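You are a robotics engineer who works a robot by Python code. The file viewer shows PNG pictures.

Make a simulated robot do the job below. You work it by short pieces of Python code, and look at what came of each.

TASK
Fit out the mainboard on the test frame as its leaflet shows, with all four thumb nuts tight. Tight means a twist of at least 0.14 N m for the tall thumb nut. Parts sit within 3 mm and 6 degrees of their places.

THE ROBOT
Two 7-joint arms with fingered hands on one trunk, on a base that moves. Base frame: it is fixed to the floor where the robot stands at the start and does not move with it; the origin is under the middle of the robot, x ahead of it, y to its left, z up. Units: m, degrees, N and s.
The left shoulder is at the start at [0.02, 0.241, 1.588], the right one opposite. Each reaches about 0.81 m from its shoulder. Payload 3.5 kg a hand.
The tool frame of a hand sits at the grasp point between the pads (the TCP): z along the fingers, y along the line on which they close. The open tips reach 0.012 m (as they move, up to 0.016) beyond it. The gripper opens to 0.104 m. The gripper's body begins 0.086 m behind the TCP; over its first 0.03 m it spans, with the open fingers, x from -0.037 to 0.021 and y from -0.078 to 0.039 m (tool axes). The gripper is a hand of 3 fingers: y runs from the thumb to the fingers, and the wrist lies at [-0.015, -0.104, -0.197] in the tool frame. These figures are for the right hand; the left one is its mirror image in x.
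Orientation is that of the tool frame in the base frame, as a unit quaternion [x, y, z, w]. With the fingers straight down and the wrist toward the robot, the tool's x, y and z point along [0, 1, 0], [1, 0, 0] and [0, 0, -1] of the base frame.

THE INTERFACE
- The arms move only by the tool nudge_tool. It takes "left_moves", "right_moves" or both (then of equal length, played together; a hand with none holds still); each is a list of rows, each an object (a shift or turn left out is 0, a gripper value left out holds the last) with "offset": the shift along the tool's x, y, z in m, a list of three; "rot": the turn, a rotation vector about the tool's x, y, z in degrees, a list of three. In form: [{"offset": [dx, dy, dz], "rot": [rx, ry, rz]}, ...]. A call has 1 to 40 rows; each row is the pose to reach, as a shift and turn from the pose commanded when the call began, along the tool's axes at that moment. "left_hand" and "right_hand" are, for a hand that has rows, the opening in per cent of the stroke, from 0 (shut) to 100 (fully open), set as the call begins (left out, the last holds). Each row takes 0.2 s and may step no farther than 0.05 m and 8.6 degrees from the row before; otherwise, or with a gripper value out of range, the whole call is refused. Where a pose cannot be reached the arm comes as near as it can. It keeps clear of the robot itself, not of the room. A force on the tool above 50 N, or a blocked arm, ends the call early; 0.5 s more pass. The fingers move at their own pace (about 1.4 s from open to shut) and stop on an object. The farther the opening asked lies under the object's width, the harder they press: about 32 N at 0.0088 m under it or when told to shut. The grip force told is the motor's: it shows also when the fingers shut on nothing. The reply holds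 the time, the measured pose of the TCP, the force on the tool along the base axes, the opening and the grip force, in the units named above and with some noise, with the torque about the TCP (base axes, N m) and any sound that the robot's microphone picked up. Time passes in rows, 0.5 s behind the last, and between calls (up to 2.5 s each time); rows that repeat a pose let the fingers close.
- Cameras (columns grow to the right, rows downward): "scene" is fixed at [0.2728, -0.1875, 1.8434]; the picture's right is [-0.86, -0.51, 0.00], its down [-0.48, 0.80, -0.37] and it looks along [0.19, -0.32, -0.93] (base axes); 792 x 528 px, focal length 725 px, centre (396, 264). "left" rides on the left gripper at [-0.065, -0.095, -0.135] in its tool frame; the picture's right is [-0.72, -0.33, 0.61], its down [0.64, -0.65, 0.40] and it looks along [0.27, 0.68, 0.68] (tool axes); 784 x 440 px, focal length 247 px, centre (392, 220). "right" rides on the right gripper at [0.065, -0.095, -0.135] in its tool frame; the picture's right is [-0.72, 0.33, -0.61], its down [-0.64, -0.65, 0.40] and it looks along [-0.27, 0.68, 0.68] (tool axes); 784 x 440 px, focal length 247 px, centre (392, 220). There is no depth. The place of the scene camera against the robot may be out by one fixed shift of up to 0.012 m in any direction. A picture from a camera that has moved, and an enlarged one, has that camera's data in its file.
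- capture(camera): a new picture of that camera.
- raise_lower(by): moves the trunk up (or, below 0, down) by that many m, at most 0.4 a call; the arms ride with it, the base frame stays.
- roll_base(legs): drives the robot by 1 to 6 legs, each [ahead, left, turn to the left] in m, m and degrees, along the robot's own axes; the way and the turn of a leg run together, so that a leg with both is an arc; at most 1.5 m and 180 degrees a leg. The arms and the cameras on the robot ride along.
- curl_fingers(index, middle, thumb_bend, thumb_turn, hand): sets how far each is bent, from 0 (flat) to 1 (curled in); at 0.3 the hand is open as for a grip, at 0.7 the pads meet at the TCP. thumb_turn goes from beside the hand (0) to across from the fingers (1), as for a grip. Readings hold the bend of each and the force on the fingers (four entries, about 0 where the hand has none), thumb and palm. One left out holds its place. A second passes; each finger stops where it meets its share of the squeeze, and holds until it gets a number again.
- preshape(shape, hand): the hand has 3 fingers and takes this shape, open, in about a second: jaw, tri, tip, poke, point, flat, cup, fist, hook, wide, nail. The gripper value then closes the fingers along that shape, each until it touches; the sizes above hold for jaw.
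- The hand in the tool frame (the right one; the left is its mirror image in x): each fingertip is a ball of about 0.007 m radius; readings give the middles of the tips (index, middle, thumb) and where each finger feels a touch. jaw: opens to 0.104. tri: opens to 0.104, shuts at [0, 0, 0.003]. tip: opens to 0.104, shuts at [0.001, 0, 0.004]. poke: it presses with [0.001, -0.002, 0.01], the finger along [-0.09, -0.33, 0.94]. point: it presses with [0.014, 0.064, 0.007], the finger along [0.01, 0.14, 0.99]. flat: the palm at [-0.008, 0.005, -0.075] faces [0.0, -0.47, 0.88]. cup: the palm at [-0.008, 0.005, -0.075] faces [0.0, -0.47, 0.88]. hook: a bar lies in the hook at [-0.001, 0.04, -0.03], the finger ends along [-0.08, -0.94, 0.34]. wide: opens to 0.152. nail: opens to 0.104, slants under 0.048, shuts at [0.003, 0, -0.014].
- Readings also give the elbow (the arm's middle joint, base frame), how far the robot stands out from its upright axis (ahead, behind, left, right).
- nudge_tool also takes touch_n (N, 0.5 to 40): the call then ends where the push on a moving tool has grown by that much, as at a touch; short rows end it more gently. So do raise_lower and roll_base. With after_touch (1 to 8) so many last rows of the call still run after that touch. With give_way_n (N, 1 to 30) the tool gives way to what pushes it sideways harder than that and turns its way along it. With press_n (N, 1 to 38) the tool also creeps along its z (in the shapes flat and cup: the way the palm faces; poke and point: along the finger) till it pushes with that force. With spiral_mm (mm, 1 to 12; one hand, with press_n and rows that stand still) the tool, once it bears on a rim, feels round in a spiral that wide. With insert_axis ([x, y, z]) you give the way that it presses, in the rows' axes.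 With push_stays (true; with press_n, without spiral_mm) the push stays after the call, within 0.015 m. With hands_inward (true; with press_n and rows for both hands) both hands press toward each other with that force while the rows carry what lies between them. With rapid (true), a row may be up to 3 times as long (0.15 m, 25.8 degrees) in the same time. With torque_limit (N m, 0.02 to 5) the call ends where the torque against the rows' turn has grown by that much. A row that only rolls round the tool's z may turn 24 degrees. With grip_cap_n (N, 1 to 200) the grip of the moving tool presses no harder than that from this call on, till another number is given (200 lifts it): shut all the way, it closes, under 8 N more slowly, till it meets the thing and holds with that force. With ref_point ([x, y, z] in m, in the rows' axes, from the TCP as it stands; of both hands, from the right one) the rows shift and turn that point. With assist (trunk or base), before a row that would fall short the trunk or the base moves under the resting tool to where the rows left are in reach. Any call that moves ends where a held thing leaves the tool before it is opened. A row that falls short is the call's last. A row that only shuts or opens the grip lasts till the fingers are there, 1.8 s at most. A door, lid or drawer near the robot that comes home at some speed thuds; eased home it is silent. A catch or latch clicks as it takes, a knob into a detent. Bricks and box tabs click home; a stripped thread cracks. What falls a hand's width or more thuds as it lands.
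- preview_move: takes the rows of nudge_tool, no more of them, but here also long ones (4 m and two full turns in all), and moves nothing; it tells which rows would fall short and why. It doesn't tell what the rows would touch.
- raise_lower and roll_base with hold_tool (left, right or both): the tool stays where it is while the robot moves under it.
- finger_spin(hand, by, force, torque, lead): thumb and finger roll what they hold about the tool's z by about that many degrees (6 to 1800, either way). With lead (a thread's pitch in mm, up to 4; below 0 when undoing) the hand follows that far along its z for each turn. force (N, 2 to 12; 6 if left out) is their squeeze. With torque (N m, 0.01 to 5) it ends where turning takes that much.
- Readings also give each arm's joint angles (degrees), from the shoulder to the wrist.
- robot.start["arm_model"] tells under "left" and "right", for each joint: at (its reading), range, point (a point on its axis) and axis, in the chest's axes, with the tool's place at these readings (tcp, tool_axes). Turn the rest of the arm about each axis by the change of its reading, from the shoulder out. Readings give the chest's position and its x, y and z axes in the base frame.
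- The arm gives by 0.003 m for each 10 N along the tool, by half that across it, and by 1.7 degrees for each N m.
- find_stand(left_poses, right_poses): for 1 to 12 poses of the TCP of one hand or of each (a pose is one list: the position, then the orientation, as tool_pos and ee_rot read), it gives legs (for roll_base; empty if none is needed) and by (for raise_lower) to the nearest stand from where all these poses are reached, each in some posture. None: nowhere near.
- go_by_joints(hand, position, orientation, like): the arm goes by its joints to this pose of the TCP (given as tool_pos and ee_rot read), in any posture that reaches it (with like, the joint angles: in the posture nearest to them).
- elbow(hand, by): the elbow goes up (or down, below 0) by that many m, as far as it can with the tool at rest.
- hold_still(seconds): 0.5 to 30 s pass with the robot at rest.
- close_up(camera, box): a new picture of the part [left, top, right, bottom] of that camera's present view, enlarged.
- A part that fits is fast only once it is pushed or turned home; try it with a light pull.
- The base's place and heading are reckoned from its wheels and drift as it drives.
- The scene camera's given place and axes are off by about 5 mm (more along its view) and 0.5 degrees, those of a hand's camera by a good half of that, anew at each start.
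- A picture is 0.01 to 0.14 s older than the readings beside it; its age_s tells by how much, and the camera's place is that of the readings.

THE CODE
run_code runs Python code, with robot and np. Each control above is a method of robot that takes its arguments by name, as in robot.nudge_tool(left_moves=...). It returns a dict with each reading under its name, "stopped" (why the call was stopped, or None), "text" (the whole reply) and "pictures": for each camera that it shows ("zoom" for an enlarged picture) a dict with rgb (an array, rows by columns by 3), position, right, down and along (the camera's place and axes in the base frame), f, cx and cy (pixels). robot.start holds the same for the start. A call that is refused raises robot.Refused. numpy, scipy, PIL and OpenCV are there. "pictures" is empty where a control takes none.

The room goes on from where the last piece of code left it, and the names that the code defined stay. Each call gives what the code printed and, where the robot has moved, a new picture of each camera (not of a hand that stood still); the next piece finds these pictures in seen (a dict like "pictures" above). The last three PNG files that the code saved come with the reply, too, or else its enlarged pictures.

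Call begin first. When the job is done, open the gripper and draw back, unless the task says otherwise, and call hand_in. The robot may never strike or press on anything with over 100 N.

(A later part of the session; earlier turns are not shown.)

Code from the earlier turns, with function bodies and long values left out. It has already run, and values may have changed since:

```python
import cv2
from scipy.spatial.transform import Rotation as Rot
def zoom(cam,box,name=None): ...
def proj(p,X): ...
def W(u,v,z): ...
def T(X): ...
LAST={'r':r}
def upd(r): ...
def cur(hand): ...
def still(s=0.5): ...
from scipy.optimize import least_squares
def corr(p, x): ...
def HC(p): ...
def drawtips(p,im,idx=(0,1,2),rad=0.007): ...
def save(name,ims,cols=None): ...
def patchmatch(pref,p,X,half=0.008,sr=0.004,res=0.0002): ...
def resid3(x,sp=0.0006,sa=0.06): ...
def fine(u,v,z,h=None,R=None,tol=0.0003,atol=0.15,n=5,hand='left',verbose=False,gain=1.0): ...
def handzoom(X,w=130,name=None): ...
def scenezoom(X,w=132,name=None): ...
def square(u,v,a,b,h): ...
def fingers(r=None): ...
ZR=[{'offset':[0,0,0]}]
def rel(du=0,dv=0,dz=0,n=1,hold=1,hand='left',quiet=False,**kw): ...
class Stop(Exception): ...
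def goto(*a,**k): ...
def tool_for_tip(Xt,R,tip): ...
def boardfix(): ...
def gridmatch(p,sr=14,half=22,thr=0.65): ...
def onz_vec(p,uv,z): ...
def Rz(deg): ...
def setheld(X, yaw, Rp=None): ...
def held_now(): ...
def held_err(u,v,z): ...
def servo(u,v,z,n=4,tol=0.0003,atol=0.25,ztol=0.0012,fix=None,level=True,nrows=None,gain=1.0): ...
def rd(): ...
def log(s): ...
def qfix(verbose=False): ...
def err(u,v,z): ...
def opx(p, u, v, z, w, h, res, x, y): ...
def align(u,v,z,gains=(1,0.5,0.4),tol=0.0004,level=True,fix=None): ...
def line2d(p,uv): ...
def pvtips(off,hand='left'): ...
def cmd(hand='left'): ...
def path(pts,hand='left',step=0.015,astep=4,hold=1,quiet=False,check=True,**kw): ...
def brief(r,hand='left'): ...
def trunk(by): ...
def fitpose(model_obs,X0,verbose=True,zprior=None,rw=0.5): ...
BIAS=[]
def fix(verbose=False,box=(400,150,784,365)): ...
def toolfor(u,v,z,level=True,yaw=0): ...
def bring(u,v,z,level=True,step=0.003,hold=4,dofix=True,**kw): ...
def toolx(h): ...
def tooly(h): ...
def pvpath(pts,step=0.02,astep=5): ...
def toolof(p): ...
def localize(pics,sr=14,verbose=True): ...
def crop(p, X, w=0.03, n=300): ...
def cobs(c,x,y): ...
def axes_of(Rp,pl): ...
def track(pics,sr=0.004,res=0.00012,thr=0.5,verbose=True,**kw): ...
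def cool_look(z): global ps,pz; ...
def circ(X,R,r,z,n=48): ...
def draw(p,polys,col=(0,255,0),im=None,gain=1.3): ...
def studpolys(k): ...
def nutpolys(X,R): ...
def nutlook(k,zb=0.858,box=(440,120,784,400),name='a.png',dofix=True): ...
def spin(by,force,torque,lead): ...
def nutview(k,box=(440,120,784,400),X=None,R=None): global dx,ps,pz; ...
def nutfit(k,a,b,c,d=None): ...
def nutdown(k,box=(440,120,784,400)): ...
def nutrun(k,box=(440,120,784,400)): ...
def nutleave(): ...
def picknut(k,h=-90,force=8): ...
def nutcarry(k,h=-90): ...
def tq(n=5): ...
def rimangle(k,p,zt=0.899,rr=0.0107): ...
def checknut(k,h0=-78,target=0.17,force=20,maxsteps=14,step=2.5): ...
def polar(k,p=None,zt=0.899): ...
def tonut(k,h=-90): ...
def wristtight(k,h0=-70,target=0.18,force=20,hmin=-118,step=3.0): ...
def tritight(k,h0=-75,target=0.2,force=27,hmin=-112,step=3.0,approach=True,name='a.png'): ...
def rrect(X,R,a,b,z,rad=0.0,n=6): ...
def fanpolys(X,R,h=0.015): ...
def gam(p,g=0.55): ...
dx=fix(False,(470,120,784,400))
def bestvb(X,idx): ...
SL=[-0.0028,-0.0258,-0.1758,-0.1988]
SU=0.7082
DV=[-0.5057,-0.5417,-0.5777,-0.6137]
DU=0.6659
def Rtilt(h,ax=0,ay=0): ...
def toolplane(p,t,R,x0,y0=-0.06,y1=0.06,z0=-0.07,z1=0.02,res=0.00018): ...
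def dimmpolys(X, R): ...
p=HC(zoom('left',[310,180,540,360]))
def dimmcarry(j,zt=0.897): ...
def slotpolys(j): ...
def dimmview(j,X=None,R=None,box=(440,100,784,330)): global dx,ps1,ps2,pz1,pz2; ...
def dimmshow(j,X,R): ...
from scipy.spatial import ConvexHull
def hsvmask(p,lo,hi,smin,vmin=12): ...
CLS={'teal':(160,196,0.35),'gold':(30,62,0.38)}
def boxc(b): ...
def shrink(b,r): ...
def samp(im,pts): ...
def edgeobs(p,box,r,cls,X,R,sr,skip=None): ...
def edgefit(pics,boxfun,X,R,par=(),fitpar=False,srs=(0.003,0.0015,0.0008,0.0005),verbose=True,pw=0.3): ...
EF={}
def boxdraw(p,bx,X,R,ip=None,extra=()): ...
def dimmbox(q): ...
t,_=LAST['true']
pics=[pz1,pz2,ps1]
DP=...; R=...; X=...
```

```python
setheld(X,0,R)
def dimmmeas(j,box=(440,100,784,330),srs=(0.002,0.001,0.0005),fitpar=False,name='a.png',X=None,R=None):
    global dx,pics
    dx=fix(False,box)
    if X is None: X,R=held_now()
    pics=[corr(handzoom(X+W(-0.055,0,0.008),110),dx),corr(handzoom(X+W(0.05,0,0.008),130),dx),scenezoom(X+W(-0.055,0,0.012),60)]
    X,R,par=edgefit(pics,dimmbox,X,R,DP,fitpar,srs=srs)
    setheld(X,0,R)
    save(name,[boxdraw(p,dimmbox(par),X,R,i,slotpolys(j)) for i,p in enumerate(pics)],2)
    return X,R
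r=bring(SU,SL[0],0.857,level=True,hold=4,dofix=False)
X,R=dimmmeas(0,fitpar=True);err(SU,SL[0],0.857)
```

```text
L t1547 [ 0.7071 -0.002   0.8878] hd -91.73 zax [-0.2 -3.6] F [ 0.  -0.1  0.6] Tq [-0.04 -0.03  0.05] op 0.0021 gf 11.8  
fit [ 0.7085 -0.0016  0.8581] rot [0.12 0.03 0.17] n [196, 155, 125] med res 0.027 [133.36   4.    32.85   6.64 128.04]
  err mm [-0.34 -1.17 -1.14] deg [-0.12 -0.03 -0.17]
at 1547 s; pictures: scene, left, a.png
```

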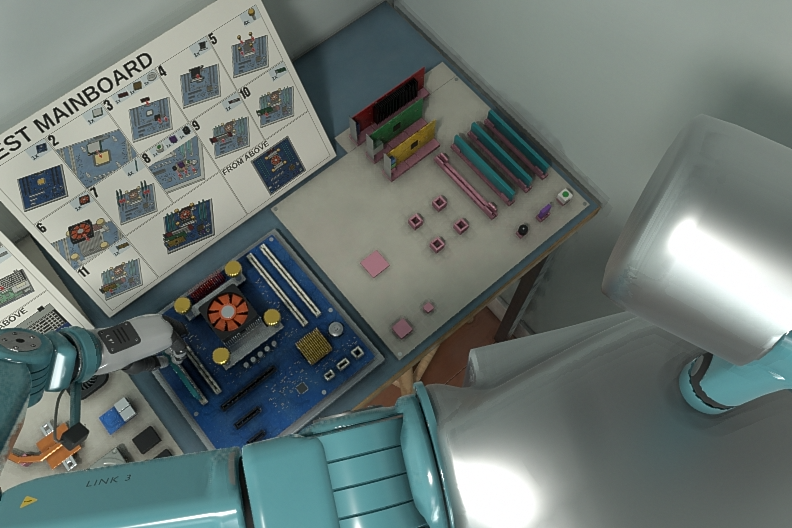

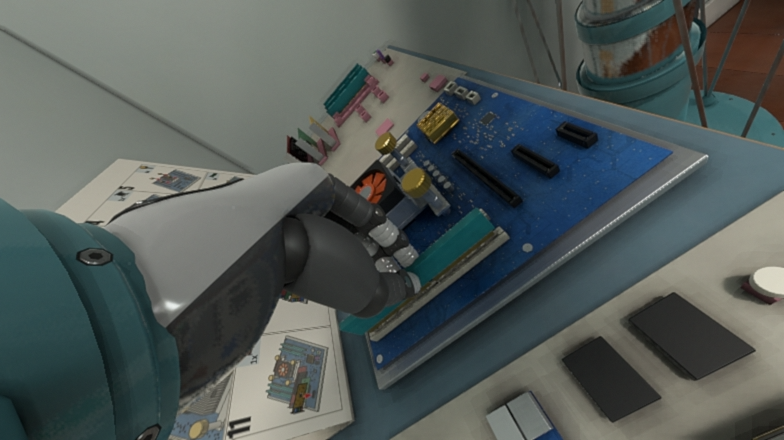

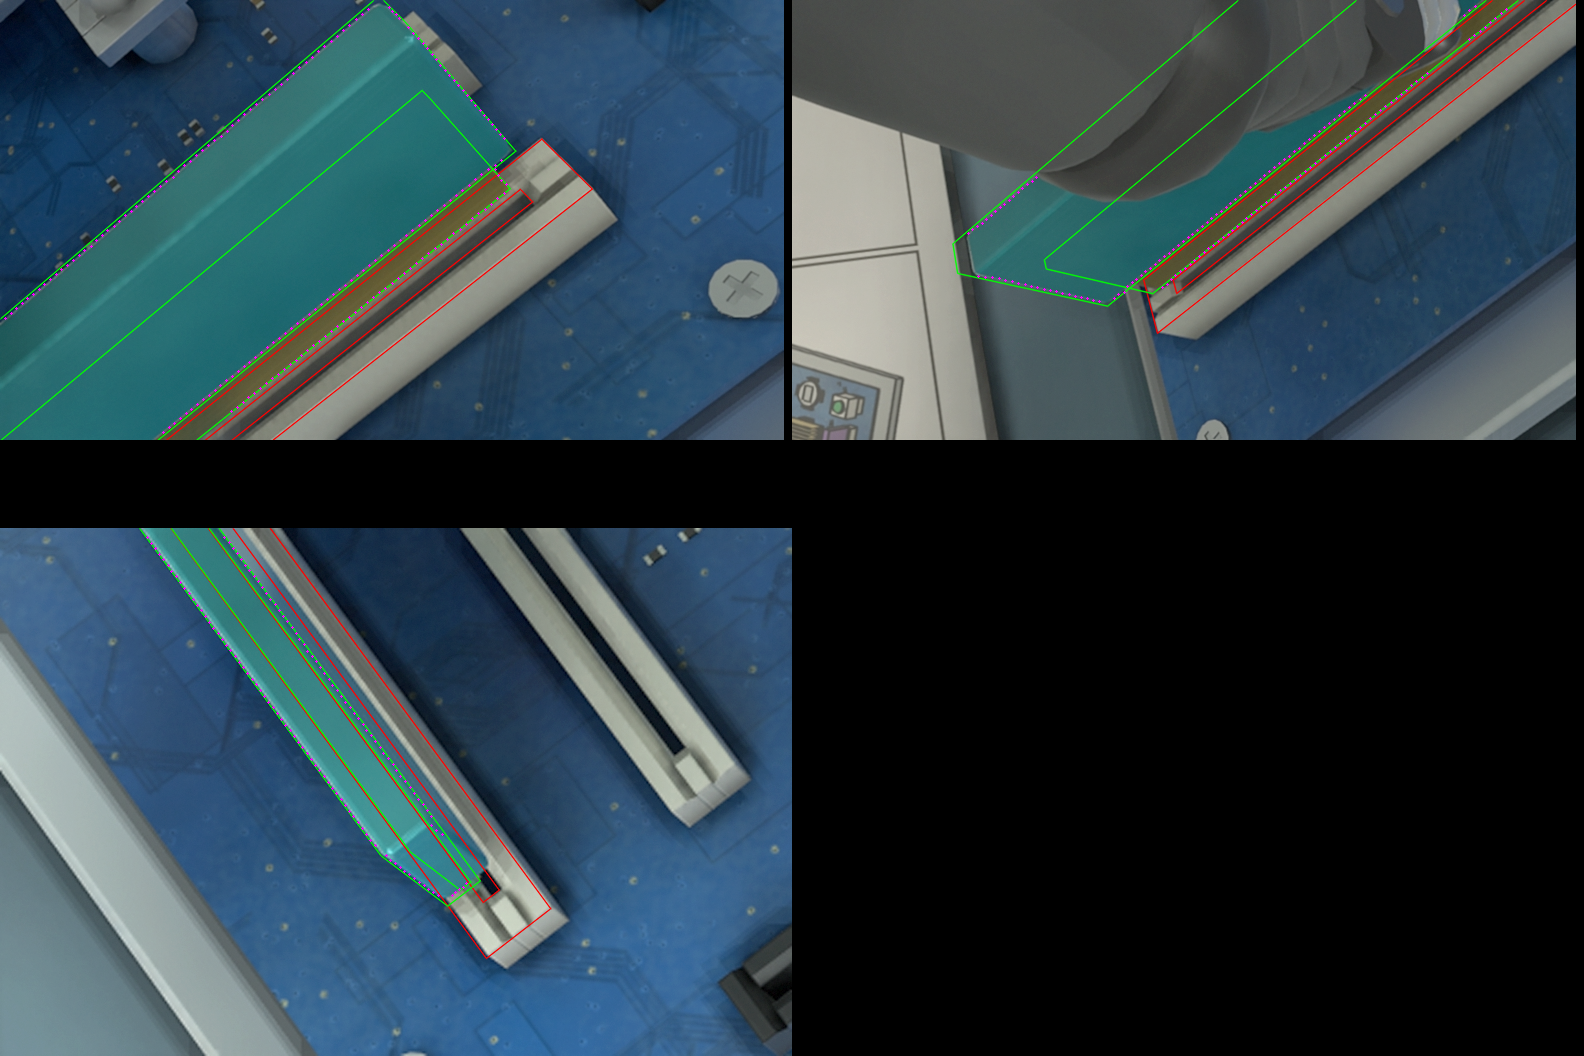

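```python
DP=np.array([0.1331,0.0061,0.03235,0.0087,0.1282])
def dimmbox(q):
    L,Tk,Ht,Hb,Lt=q;body=((-L/2,L/2),(-Tk/2,Tk/2),(Hb,Ht))
    return [(body,0.0007,'teal',None,(0,1)),(body,0.0007,'teal',lambda a,b:a[2]<0.02 and b[2]<0.02 and abs(a[0]-b[0])>0.05,(2,)),
            (((-Lt/2,Lt/2),(-0.00065,0.00065),(0,0.02)),0.0,'gold',lambda a,b:a[2]>0.01 and b[2]>0.01,(0,1))]
X,R=dimmmeas(0);err(SU,SL[0],0.857)
X2,R2,_=edgefit(pics[:2],dimmbox,X,R,DP)
X,R,_=edgefit(pics,dimmbox,X,R,DP)
```

```text
fit [ 0.7084 -0.0027  0.8563] rot [-0.51 -0.06  0.26] n [197, 157, 74] med res 0.043 
  err mm [-0.24 -0.05  0.71] deg [ 0.51  0.06 -0.26]
fit [ 0.7083 -0.0023  0.857 ] rot [-0.82  0.44 -0.09] n [197, 160] med res 0.052 
fit [ 0.7084 -0.0027  0.8563] rot [-0.51 -0.05  0.26] n [197, 157, 74] med res 0.043
at 1547 s; pictures: scene, a.png
```

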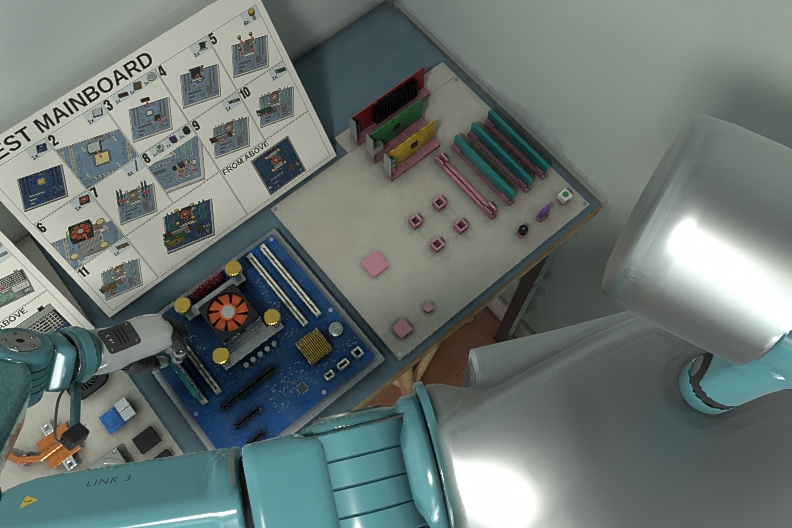

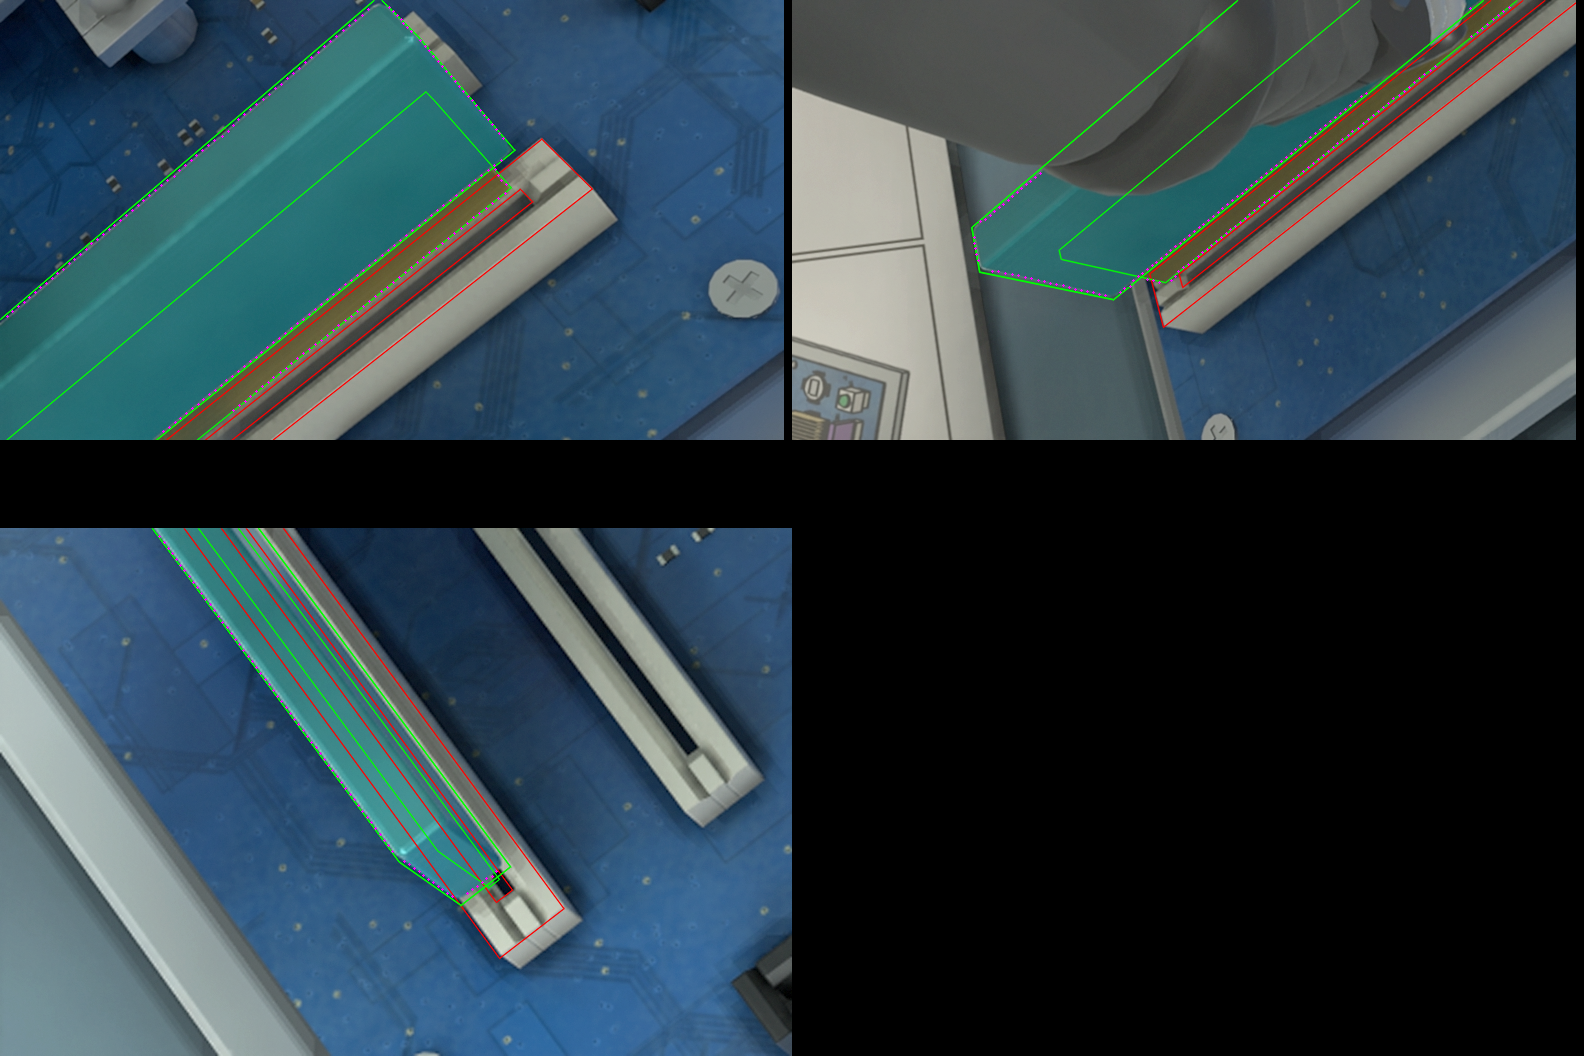

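```python
DP=np.array([0.1331,0.0057,0.03245,0.0083,0.1282])
X,R,_=edgefit(pics,dimmbox,X,R,DP);setheld(X,0,R)
r=bring(SU,SL[0],0.8445,level=False,step=0.001,hold=2,dofix=False,touch_n=3.0)
r=still(0.5);brief(r);fingers()
X,R=dimmmeas(0);err(SU,SL[0],0.846)
```

```text
fit [ 0.7084 -0.0025  0.8566] rot [-0.4  -0.03  0.24] n [196, 157, 71] med res 0.036 
L t1549 [ 0.709  -0.0048  0.8844] hd -91.73 zax [-0.2 -3.6] F [-1.  -0.   0.3] Tq [ 0.01 -0.01 -0.02] op 0.0021 gf 11.5 TOUCH stopped in row 7 ( 
L t1550 [ 0.709  -0.0049  0.8843] hd -91.73 zax [-0.2 -3.6] F [-1.3  0.7  0.9] Tq [-0.    0.01 -0.01] op 0.0021 gf 11.6  
   tips [[-0.0081, 0.0072, 0.0036], [0.0093, 0.0065, 0.003], [0.0002, -0.0095, 0.0024]] ff [5.5, 5.9, 0.0, 0.0, 11.8, 0.0] [('left_touch', [[-0.0081, 0.0022, 0.0044], [0.0089, 0.0022, 0.0028], [0.0012, -0.0034, 0.003]])]
fit [ 0.7091 -0.0029  0.8533] rot [0.67 0.54 0.01] n [191, 172, 71] med res 0.026 
  err mm [-0.91  0.06 -7.33] deg [-0.67 -0.54 -0.01]
at 1550 s; pictures: scene, left, a.png
```

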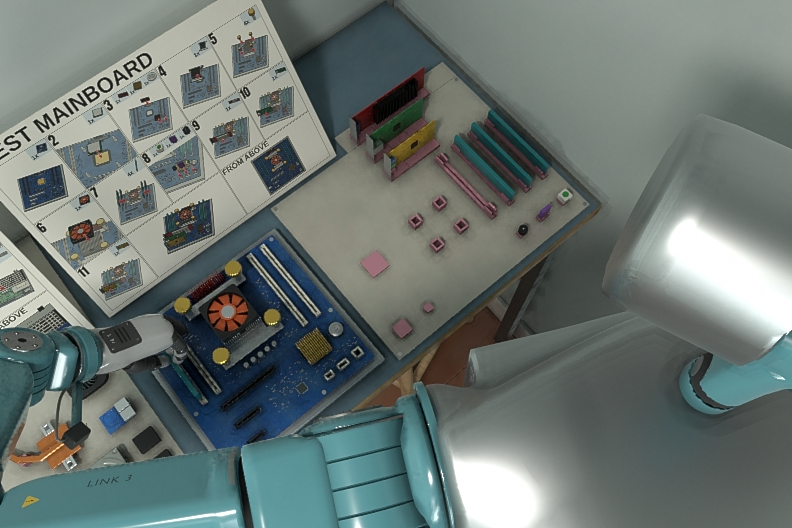

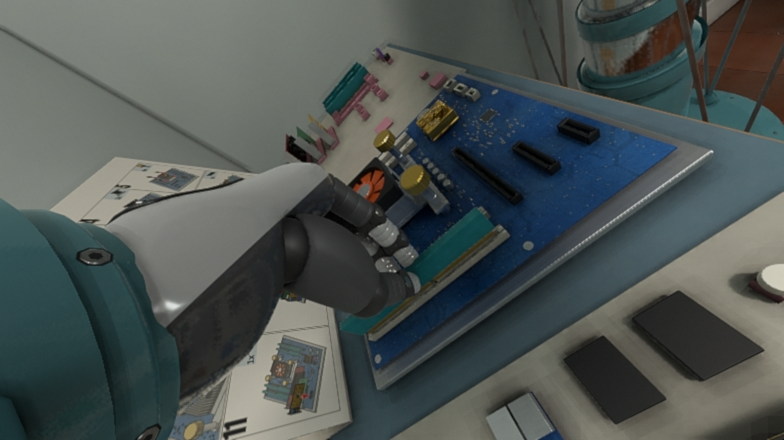

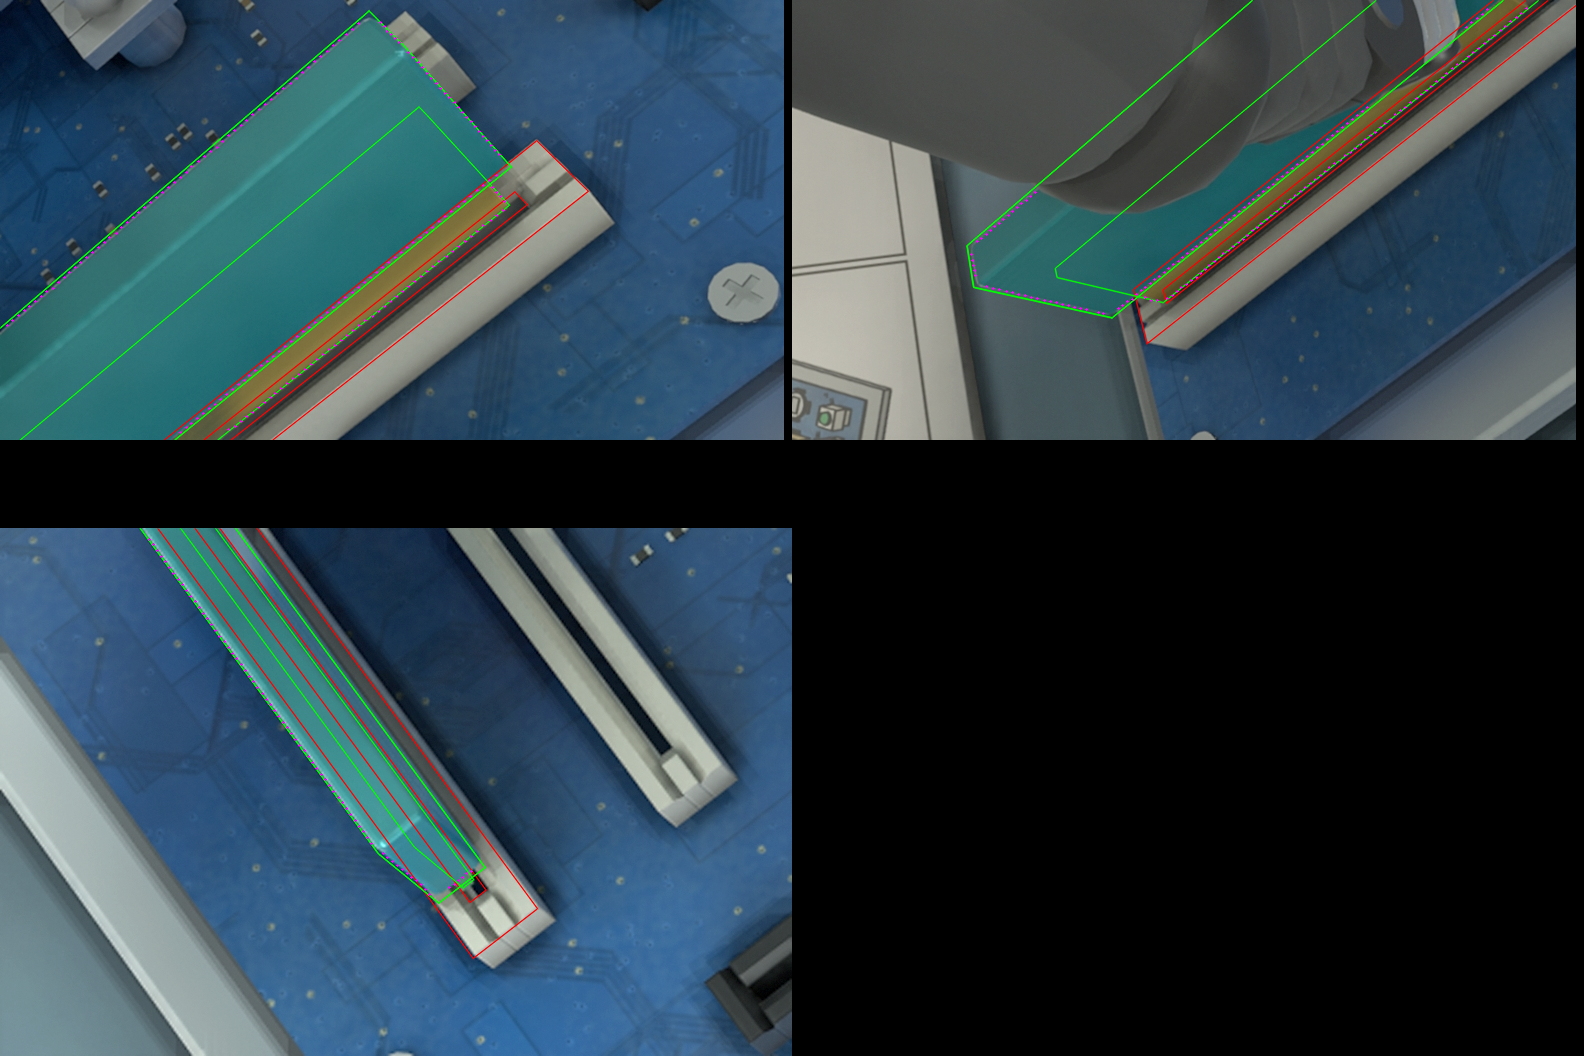

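```python
r=rel(du=-0.0009,n=1,hold=2)
X,R=dimmmeas(0);err(SU,SL[0],0.846)
r=rel(dz=-0.008,n=8,hold=2,touch_n=4.0);r=still(0.5);brief(r);fingers()
X,R=dimmmeas(0);err(SU,SL[0],0.846)
```

```text
L t1550 [ 0.7074 -0.004   0.8844] hd -91.73 zax [-0.2 -3.6] F [ 1.4 -0.8  0.2] Tq [-0.01 -0.03 -0.02] op 0.002 gf 12.2  
fit [ 0.7091 -0.0029  0.8534] rot [-0.53  0.43  0.04] n [194, 156, 68] med res 0.019 
  err mm [-0.86  0.06 -7.4 ] deg [ 0.53 -0.43 -0.04]
L t1552 [ 0.7069 -0.004   0.8839] hd -91.73 zax [-0.2 -3.6] F [ 1.  -0.4  1.7] Tq [-0.01  0.01  0.  ] op 0.0008 gf 12.4 TOUCH stopped in row 4 ( 
L t1552 [ 0.7089 -0.0039  0.8832] hd -91.74 zax [-0.  -3.6] F [ 1.8 -0.1  0.5] Tq [ 0.01 -0.01  0.  ] op 0.0008 gf 12.1  
   tips [[-0.0088, 0.007, 0.0034], [0.008, 0.0074, 0.0044], [0.0002, -0.0095, 0.0024]] ff [5.7, 5.3, 0.1, 0.0, 11.2, 0.0] [('left_touch', [[-0.0096, 0.0019, 0.0036], [0.0094, 0.0015, 0.0037], [-0.0001, -0.0044, 0.0039]])]
fit [ 0.7084 -0.0029  0.8526] rot [ 0.9   0.02 -0.03] n [198, 174, 74] med res 0.021 
  err mm [-0.17  0.06 -6.62] deg [-0.9  -0.02  0.03]
at 1552 s; pictures: scene, a.png
```

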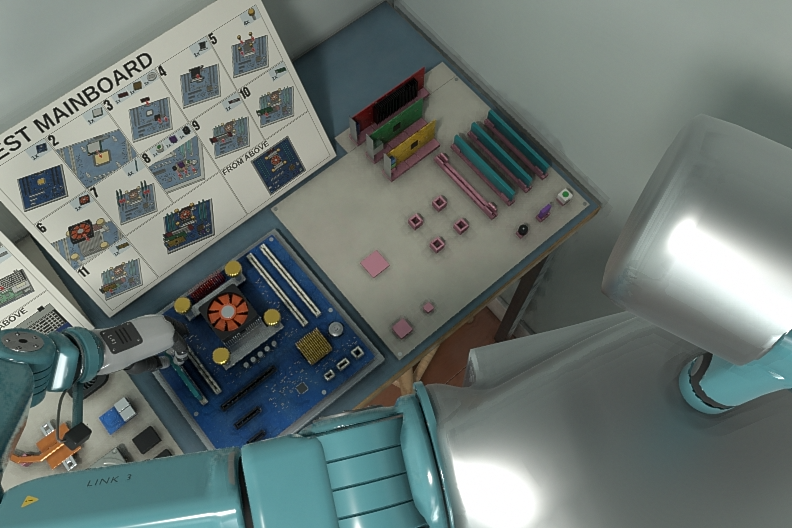

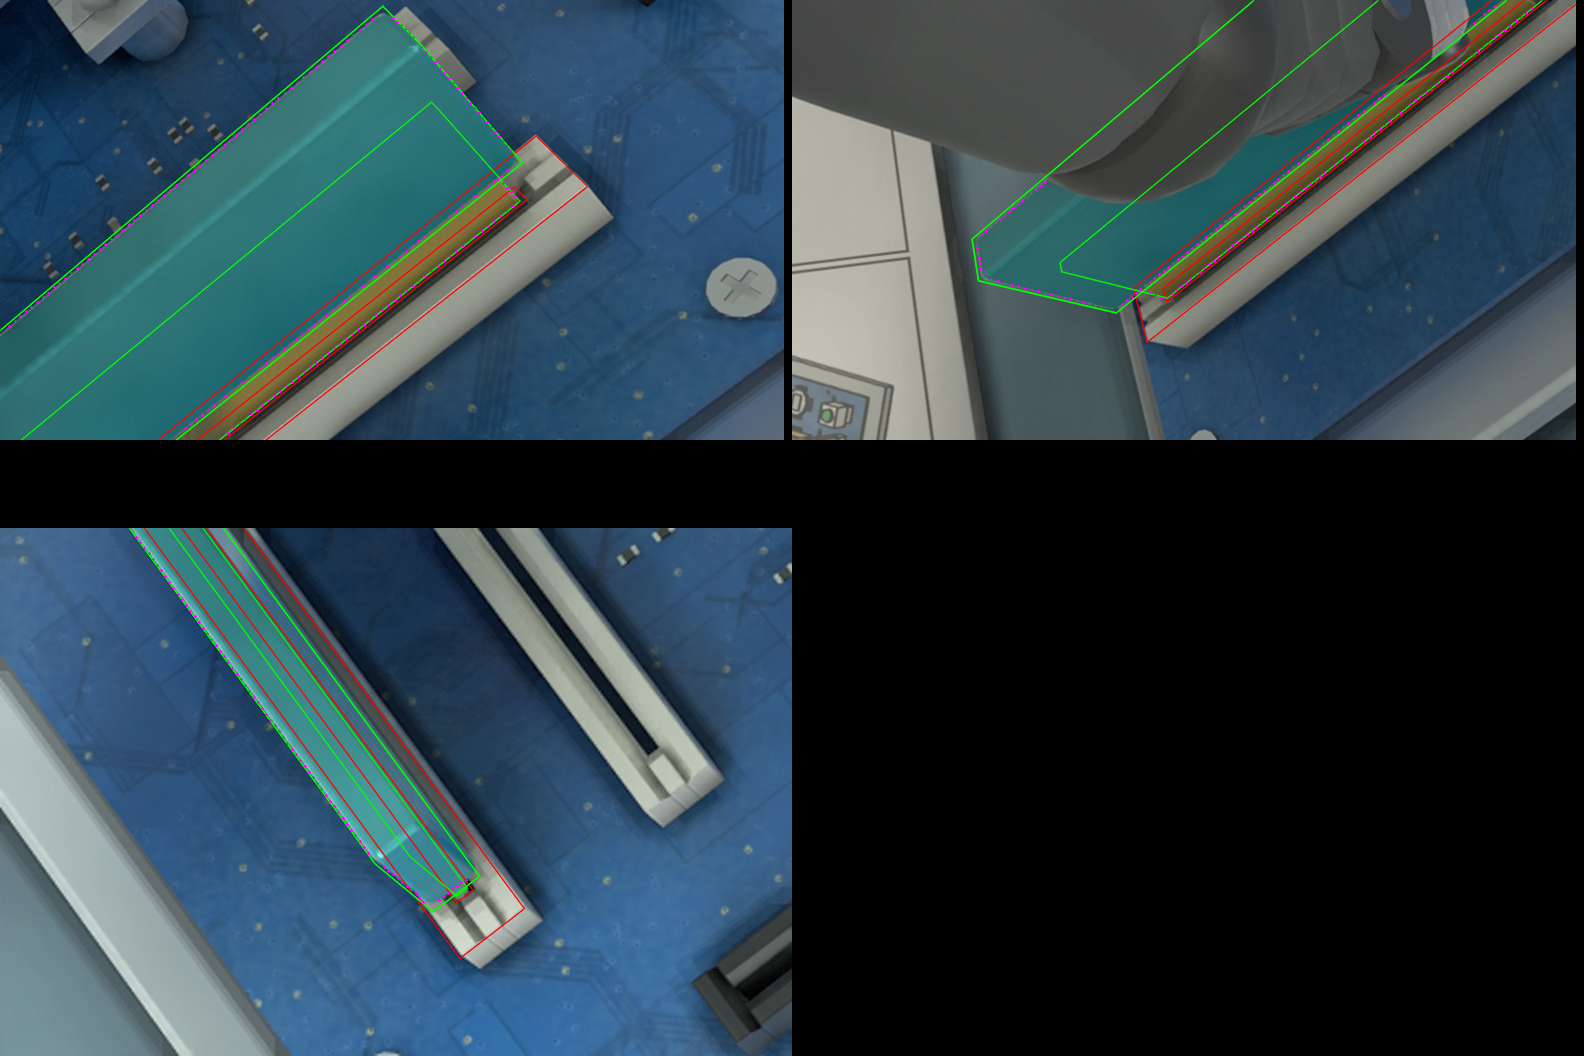

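```python
p=corr(handzoom(W(0.70,SL[0],0.853),60),dx)
key=[np.array([W(0.7018+a,SL[0]+b,0.8527) for a,b in ((0.001,0.001),(-0.001,0.001),(-0.001,-0.001),(0.001,-0.001))])]
key2=[k+W(0.0128,0,0) for k in key]
im=draw(gam(p,0.75),key,(0,255,0),gain=1.2);im=draw(p,key2,(255,0,0),im)
save('a.png',[im,gam(p,0.75)['rgb']],1)
```

```text
at 1552 s; pictures: a.png
```

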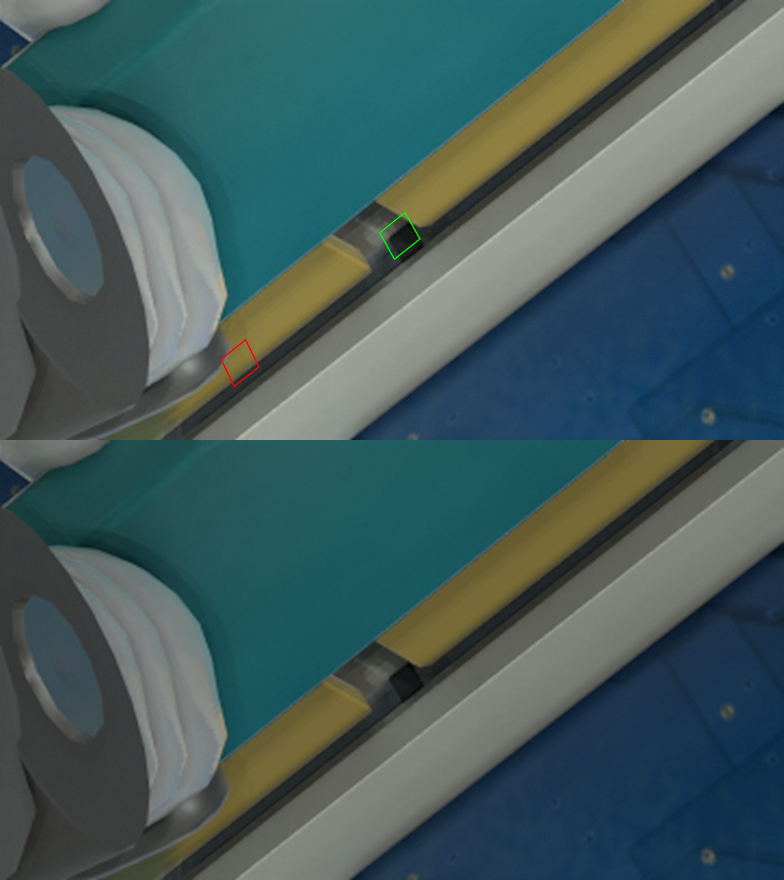

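```python
r=upd(robot.nudge_tool(left_moves=ZR*10,press_n=8,insert_axis=[float(x) for x in cur('left')[1].T@np.array([0,0,-1.0])]));brief(r);fingers()
X,R=dimmmeas(0,srs=(0.003,0.0015,0.0006));err(SU,SL[0],0.846)
```

```text
L t1554 [ 0.708  -0.0043  0.8824] hd -91.87 zax [ 0.1 -3.6] F [ 1.8 -0.1  7.1] Tq [-0.   -0.02  0.02] op 0.0007 gf 11.9  
   tips [[-0.0088, 0.007, 0.0034], [0.008, 0.0074, 0.0044], [0.0002, -0.0095, 0.0024]] ff [6.2, 5.9, 0.1, 0.1, 12.1, 0.1] [('left_touch', [[-0.0086, 0.0014, 0.004], [0.0098, 0.0026, 0.0037], [-0.0002, -0.0044, 0.0032]])]
fit [ 0.7083 -0.0028  0.8524] rot [ 0.43  0.04 -0.01] n [199, 161, 72] med res 0.027 
  err mm [-0.11 -0.   -6.4 ] deg [-0.43 -0.04  0.01]
at 1555 s; pictures: scene, a.png
```

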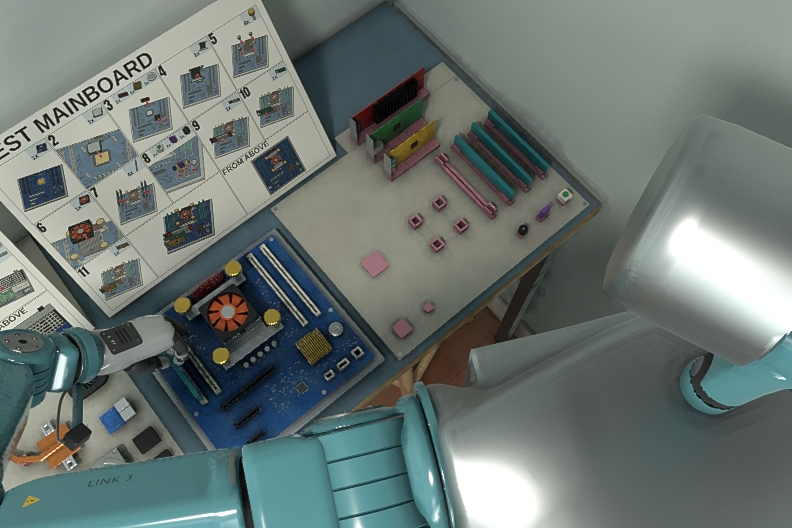

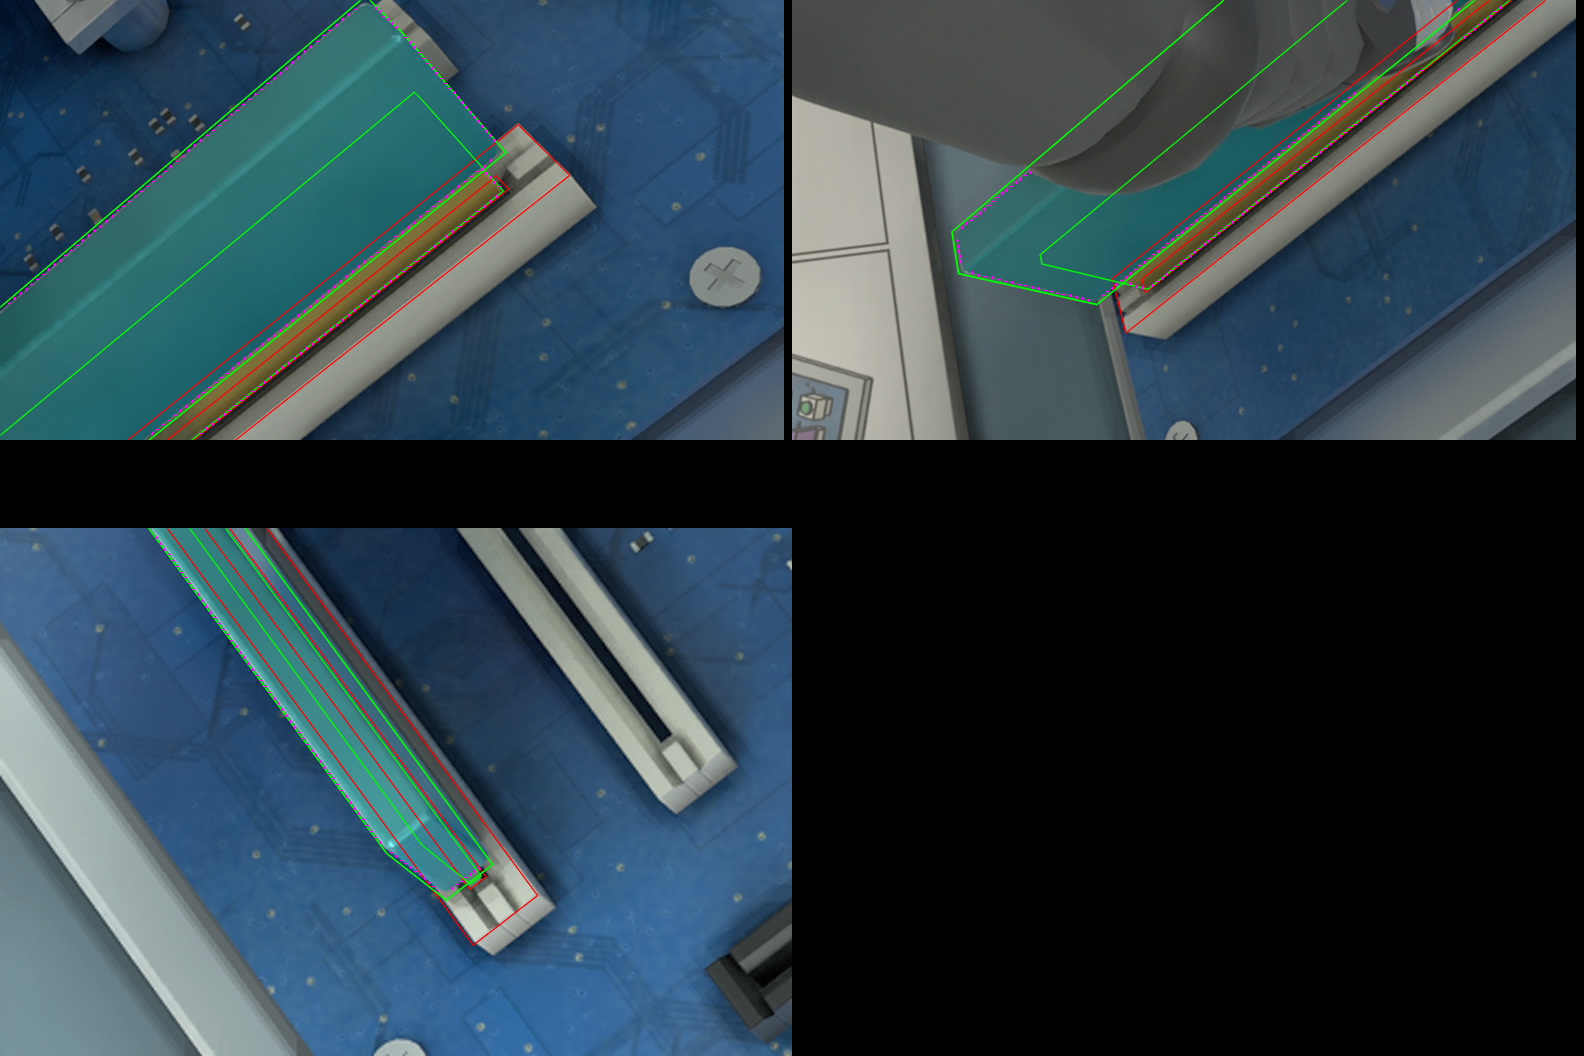

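```python
def pressdown(F,n=10,**kw):
    r=upd(robot.nudge_tool(left_moves=ZR*n,press_n=F,insert_axis=[float(x) for x in cur('left')[1].T@np.array([0,0,-1.0])],**kw));brief(r);fingers();return r
r=upd(robot.nudge_tool(left_moves=ZR*3,left_hand=0,grip_cap_n=20));brief(r)
r=pressdown(14)
X,R=dimmmeas(0,srs=(0.004,0.002,0.0006));err(SU,SL[0],0.846)
```

```text
L t1555 [ 0.7076 -0.0042  0.8823] hd -91.87 zax [-0.  -3.6] F [ 0.5 -1.   6.2] Tq [ 0.    0.   -0.03] op 0.0008 gf 19.9  
L t1558 [ 0.7064 -0.005   0.8795] hd -91.74 zax [-0.  -3.7] F [-0.6 -0.  12.8] Tq [-0.02 -0.02 -0.03] op 0.0013 gf 19.6  
   tips [[-0.0084, 0.0074, 0.0032], [0.0098, 0.0057, 0.0035], [0.0, -0.0084, 0.0029]] ff [11.5, 10.2, 0.0, 0.1, 22.2, 0.1] [('left_touch', [[-0.0079, 0.0025, 0.0029], [0.0102, 0.0024, 0.0031], [-0.0005, -0.0039, 0.004]])]
fit [ 0.7082 -0.0026  0.8511] rot [2.3  0.52 0.01] n [168, 180, 71] med res 0.059 
  err mm [-0.01 -0.21 -5.06] deg [-2.3  -0.52 -0.01]
at 1558 s; pictures: scene, a.png
```

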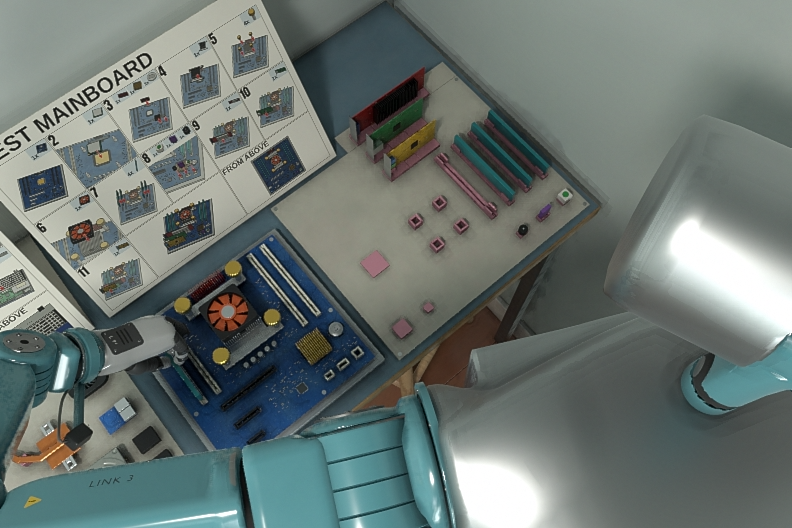

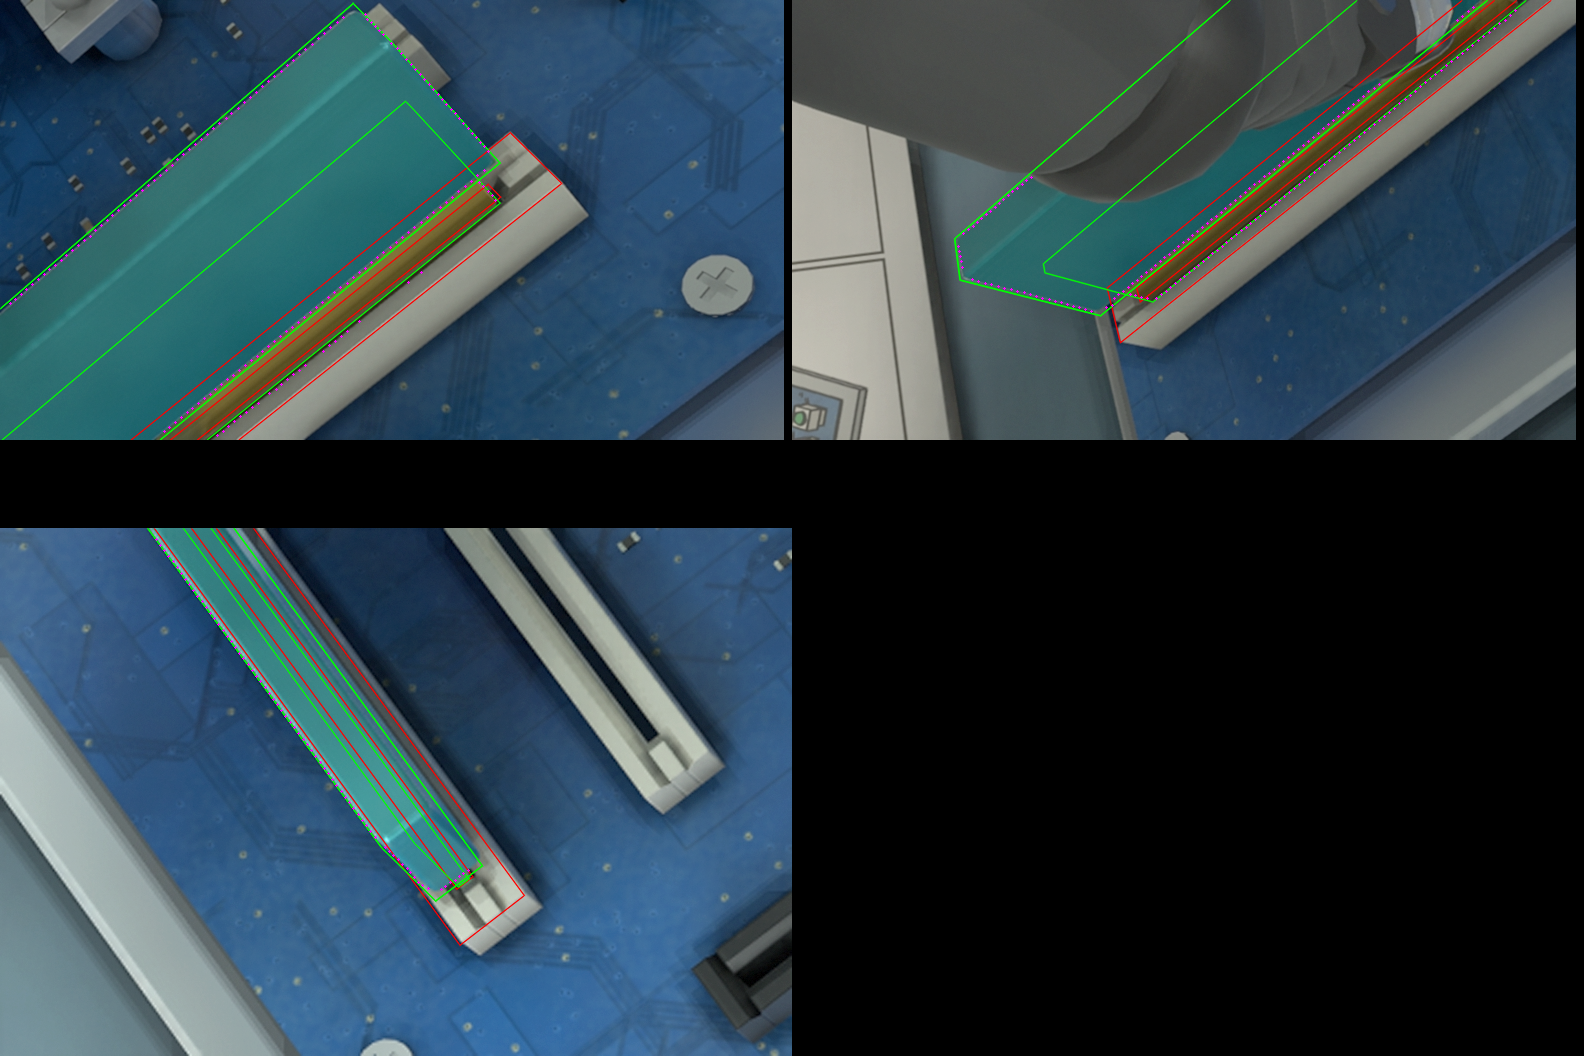

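```python
r=rel(dv=0.0012,n=1,hold=2)
r=pressdown(19,n=12)
X,R=dimmmeas(0,srs=(0.004,0.002,0.0006));err(SU,SL[0],0.846)
```

```text
L t1558 [ 0.7064 -0.0047  0.8794] hd -91.74 zax [-0.  -3.7] F [-0.5 -0.4 13.2] Tq [-0.01  0.01 -0.05] op 0.002 gf 20.1  
L t1562 [ 0.708  -0.0034  0.8754] hd -91.74 zax [ 0.1 -3.8] F [-0.2 -0.1 16.5] Tq [0.   0.02 0.01] op 0.002 gf 20.1  ['heard: snap']
   tips [[-0.0084, 0.0074, 0.0032], [0.0098, 0.0066, 0.0029], [0.0003, -0.0078, 0.0023]] ff [11.4, 11.0, 0.0, 0.0, 22.5, 0.1] [('left_touch', [[-0.0083, 0.003, 0.003], [0.0098, 0.0021, 0.0028], [0.0003, -0.0041, 0.003]])]
fit [ 0.7083 -0.0052  0.8471] rot [-3.16  0.13  0.  ] n [138, 84, 63] med res 0.025 
  err mm [-0.15  2.4  -1.06] deg [ 3.16 -0.13 -0.  ]
at 1561 s; pictures: scene, left, a.png
```

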